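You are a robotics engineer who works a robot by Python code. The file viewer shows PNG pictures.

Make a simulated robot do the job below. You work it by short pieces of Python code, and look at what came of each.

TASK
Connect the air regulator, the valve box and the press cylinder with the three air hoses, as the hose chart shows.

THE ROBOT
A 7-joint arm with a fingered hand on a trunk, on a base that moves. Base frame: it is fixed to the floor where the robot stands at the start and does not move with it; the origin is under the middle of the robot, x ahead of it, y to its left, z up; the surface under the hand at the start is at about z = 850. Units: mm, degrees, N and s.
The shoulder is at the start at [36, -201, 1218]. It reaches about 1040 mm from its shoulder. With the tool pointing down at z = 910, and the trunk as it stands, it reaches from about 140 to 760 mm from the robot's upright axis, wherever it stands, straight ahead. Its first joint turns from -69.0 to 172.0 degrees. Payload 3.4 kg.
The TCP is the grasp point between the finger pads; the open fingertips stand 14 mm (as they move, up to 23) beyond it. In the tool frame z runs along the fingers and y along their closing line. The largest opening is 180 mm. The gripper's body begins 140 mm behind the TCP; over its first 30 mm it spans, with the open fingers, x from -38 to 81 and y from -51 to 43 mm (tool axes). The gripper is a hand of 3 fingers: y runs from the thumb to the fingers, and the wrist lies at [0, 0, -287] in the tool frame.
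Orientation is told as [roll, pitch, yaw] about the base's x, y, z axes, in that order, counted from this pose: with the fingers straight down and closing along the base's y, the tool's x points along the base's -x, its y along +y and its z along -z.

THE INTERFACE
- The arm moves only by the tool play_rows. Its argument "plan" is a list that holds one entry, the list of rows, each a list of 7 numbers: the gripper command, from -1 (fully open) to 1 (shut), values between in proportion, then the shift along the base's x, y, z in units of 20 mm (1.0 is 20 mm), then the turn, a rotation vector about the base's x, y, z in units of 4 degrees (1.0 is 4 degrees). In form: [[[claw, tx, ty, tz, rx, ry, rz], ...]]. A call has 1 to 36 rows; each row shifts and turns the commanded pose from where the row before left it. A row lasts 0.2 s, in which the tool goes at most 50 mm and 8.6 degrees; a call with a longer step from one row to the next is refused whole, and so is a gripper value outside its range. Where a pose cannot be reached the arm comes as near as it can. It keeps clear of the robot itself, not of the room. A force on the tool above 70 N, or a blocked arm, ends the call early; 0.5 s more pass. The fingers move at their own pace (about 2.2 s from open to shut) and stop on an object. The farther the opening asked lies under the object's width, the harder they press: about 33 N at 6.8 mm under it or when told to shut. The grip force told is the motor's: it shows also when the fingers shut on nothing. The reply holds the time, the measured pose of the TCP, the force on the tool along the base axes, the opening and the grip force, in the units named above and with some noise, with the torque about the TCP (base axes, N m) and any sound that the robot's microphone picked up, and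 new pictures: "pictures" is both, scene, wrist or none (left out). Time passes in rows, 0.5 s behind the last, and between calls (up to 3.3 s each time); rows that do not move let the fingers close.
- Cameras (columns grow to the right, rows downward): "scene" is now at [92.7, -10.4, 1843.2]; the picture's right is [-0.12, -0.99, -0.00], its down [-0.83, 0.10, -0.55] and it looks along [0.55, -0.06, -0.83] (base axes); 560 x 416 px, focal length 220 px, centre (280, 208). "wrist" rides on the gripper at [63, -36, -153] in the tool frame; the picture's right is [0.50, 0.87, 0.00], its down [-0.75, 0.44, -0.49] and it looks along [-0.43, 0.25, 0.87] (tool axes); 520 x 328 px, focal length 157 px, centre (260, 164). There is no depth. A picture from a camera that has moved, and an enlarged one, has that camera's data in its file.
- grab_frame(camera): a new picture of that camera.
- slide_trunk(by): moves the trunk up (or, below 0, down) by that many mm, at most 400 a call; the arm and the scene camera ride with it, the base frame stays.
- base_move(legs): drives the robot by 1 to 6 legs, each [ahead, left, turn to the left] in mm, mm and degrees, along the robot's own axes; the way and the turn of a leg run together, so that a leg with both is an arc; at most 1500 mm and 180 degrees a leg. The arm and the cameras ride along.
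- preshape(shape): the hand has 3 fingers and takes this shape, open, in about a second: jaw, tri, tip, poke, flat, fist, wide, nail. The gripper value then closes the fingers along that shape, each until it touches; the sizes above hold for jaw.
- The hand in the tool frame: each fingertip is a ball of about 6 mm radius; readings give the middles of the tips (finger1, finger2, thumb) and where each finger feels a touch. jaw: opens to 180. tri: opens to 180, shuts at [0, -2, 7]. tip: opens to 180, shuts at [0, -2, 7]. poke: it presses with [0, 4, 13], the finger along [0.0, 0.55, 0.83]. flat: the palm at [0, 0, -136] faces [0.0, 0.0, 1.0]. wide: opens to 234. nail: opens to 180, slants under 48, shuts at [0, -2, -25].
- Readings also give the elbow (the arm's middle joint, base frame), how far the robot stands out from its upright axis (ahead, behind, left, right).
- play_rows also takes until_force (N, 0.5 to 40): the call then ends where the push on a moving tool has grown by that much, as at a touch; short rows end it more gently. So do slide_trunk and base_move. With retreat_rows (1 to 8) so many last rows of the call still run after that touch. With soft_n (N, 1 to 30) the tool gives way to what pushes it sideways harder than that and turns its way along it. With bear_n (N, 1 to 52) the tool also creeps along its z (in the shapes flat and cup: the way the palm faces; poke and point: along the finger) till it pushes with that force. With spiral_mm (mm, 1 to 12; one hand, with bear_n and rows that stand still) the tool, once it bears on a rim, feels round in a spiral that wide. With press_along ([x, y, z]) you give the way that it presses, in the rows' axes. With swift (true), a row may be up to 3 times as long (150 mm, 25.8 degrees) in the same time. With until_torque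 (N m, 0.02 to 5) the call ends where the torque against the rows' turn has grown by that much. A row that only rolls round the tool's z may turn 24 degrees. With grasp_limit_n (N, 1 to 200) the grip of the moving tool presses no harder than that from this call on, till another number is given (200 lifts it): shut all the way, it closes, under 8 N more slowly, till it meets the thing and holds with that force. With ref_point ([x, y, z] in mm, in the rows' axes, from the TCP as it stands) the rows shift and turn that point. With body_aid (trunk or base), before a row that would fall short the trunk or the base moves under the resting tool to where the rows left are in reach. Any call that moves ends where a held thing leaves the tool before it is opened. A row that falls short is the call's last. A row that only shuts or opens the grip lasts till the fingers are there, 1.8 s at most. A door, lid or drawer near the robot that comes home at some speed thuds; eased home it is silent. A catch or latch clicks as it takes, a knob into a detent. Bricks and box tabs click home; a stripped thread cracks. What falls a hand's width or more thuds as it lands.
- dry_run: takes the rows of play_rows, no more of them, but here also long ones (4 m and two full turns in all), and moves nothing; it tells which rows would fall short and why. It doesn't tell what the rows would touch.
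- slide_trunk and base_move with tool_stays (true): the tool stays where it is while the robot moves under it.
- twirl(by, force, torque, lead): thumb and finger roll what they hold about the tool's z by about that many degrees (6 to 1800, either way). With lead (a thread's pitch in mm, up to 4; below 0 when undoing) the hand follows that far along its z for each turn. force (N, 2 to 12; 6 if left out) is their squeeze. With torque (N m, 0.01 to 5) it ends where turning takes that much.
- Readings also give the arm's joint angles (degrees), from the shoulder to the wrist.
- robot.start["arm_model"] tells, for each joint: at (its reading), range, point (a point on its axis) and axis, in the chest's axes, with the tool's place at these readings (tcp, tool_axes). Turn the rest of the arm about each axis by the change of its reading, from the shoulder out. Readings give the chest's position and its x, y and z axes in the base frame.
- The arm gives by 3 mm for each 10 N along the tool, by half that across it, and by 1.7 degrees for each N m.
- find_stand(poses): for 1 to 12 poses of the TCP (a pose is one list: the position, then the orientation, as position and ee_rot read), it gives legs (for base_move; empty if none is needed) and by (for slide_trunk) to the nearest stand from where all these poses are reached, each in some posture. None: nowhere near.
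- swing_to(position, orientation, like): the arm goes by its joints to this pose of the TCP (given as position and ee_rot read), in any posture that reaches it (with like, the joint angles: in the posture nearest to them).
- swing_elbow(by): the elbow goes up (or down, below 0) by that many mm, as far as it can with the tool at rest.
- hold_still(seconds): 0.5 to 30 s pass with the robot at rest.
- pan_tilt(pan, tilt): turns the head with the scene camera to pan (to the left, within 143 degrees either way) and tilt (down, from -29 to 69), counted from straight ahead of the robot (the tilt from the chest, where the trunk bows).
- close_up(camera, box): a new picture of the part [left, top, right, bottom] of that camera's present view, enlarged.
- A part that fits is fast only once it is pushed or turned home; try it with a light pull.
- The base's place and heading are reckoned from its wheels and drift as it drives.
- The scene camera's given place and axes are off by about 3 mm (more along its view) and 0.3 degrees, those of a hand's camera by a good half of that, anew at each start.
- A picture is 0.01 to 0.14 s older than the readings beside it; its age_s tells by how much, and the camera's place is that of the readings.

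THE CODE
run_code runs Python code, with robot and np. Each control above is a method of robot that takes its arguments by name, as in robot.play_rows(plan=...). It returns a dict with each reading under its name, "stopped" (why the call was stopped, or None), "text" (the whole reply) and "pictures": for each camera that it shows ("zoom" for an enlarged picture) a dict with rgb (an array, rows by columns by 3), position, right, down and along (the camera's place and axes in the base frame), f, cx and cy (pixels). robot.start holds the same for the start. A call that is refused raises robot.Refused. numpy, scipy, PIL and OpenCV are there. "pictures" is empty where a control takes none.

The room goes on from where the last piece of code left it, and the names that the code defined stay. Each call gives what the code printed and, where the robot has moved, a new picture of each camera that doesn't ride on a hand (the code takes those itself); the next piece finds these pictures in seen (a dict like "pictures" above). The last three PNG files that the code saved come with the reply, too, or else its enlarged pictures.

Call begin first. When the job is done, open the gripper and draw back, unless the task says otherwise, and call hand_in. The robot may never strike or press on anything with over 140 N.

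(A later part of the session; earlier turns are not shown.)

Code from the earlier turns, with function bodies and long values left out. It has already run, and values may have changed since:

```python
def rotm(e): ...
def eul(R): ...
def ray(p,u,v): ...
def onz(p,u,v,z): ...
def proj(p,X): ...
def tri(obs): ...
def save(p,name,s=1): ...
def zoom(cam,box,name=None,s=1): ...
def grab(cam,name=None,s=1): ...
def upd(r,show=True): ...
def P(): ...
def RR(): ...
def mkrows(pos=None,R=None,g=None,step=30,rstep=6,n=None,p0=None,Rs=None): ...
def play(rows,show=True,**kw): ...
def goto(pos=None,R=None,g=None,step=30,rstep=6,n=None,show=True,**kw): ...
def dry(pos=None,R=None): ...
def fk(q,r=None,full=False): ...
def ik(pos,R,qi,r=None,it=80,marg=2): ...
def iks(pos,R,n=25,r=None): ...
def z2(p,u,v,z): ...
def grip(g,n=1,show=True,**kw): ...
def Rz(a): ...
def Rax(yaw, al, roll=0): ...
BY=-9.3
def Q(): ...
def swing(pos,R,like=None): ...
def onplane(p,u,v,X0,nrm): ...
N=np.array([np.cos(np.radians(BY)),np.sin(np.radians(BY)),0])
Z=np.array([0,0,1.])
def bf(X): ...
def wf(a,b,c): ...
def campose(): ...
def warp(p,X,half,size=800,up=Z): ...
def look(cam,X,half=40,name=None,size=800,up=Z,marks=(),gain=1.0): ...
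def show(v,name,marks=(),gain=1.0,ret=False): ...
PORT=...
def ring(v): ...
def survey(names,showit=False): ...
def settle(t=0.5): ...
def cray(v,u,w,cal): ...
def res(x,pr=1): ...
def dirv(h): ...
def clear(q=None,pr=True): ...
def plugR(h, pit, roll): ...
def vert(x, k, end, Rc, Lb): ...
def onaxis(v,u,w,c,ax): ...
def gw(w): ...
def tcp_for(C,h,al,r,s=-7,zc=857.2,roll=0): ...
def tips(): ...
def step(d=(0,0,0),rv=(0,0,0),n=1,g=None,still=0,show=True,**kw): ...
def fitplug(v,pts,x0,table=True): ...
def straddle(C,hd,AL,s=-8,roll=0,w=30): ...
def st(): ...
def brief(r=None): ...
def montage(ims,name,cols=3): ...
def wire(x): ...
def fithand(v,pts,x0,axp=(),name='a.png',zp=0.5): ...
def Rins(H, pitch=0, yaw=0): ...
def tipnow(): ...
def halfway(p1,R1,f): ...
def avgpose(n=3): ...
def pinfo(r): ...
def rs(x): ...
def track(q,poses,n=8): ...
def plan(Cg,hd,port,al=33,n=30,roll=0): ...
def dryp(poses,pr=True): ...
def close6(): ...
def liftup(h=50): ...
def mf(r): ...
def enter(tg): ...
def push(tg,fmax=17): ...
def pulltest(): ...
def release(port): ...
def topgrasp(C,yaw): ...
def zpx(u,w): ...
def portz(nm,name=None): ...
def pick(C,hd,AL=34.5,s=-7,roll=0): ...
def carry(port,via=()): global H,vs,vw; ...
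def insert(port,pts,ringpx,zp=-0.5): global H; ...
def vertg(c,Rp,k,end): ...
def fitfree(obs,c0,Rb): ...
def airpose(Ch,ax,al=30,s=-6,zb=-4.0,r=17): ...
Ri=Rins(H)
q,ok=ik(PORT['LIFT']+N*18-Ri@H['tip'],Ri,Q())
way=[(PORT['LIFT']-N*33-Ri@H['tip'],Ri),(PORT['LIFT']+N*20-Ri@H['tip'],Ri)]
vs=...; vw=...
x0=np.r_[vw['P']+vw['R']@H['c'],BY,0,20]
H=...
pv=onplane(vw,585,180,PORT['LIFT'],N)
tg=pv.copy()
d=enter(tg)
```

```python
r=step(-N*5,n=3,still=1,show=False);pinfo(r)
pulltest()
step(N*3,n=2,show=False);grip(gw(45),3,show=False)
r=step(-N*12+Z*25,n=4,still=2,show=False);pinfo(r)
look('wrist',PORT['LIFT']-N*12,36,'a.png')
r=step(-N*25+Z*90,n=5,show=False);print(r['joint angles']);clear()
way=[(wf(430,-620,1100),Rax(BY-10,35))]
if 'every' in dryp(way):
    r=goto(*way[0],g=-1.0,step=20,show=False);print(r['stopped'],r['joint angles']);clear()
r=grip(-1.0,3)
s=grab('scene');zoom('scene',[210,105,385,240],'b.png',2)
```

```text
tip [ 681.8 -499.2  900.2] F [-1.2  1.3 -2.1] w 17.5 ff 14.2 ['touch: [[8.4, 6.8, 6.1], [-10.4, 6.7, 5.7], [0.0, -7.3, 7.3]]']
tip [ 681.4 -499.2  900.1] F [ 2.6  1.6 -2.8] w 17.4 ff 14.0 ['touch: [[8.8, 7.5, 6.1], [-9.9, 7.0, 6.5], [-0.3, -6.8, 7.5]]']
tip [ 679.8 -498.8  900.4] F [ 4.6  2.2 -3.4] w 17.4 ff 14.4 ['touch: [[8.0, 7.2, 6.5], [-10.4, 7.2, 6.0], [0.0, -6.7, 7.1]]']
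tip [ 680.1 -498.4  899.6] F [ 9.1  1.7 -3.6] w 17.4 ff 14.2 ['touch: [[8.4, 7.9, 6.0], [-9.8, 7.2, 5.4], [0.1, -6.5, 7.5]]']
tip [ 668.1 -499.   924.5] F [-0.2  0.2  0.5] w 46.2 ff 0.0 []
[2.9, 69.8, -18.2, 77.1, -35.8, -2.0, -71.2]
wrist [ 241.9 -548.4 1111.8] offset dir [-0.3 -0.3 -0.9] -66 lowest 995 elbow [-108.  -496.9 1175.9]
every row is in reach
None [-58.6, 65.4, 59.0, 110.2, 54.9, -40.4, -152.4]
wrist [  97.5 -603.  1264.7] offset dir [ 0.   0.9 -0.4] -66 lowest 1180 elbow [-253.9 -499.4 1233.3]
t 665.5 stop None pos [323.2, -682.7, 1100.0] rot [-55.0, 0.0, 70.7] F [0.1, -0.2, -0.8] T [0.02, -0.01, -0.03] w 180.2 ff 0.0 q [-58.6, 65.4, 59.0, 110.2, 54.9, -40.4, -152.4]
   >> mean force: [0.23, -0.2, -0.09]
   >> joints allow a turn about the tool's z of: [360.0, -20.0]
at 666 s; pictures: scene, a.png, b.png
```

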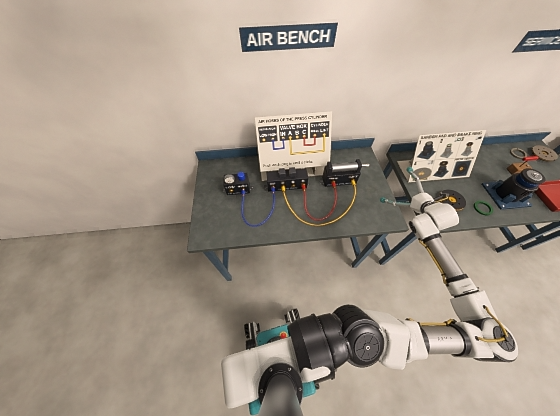

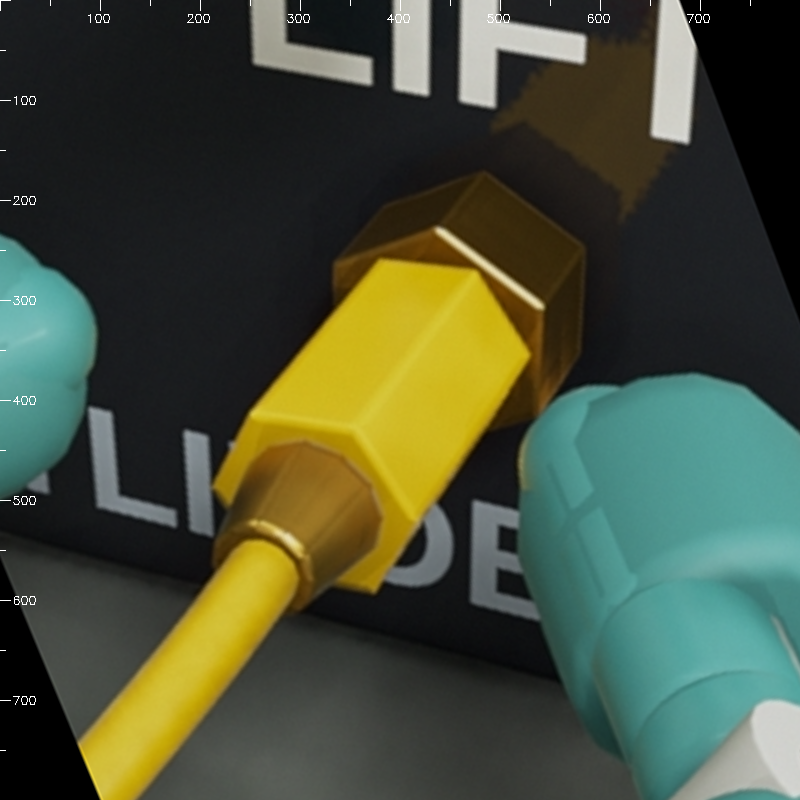

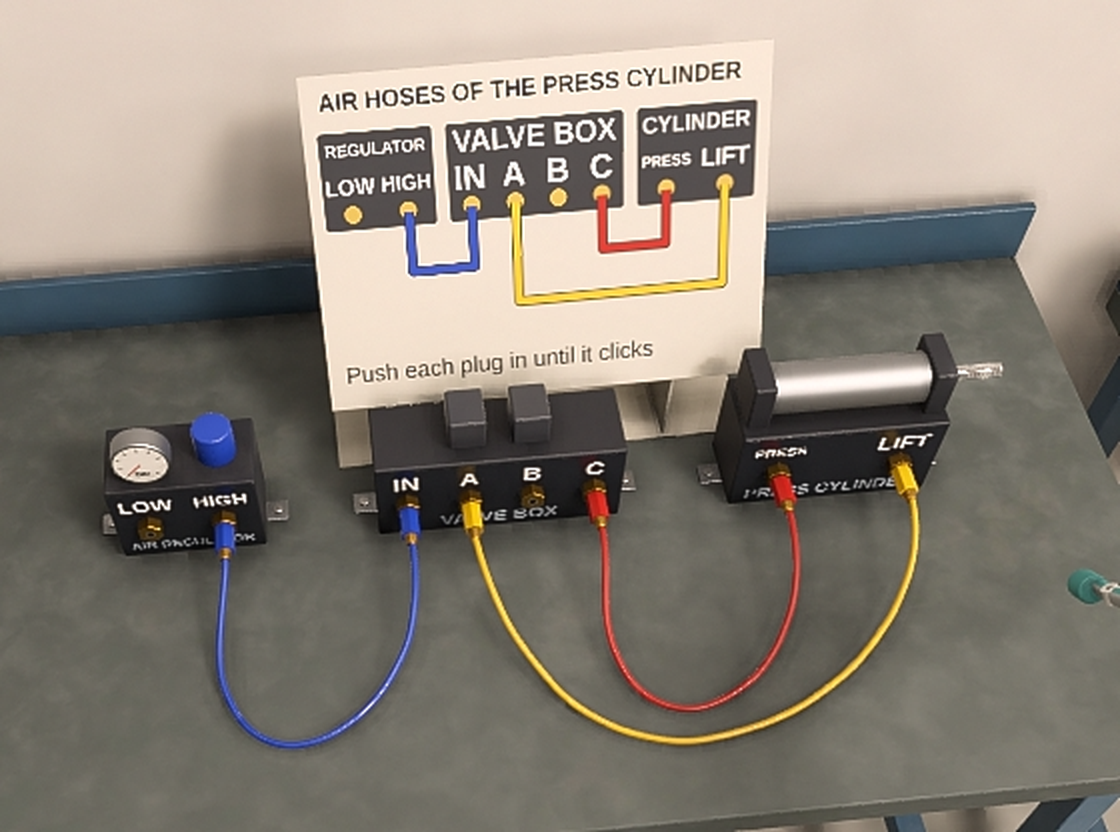

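```python
settle(5)
ims=[]
for nm,s_ in (('HIGH',158),('IN',-18),('A',-78),('C',-198),('PRESS',-379),('LIFT',-499)):
    ims.append(look('scene',wf(658,s_,903),45,size=400)['rgb'])
montage(ims,'a.png')
```

```text
at 671 s; pictures: scene, a.png
```

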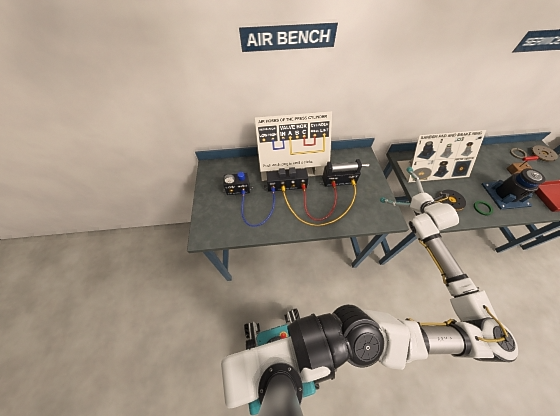

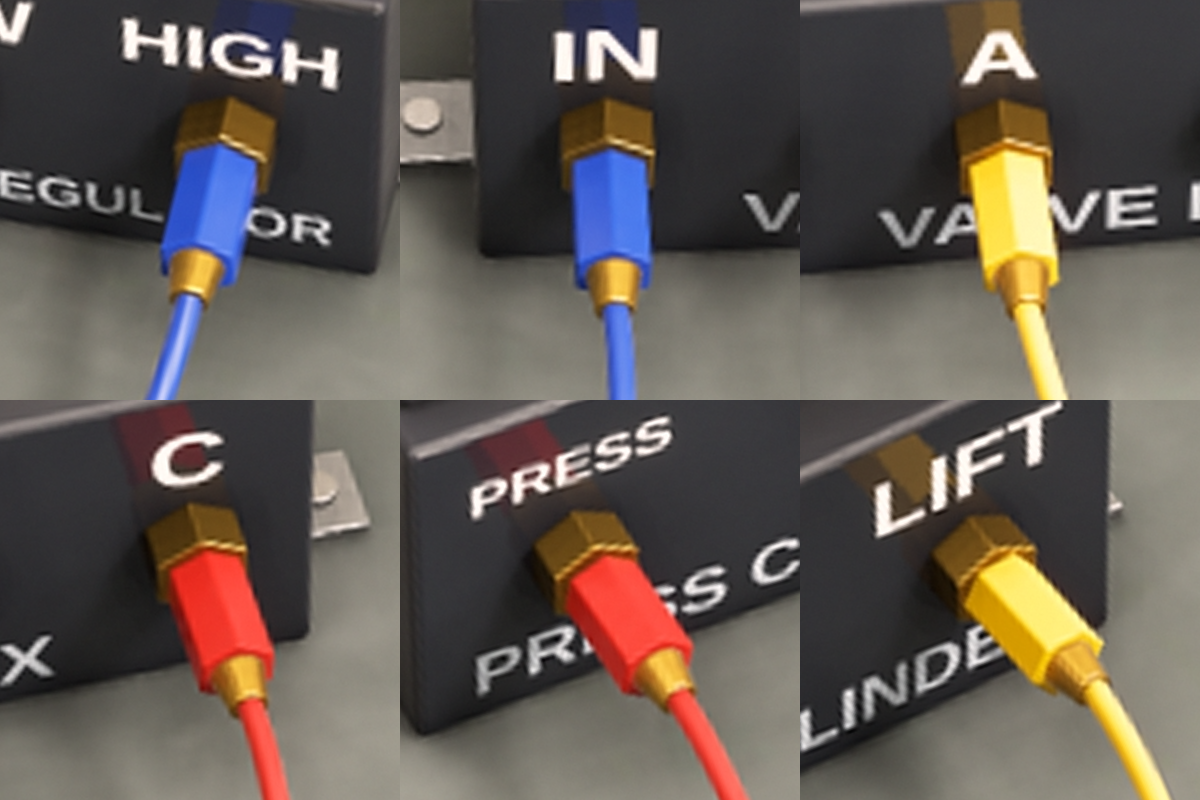

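Request:
hand_in()

```text
Handed in.
```

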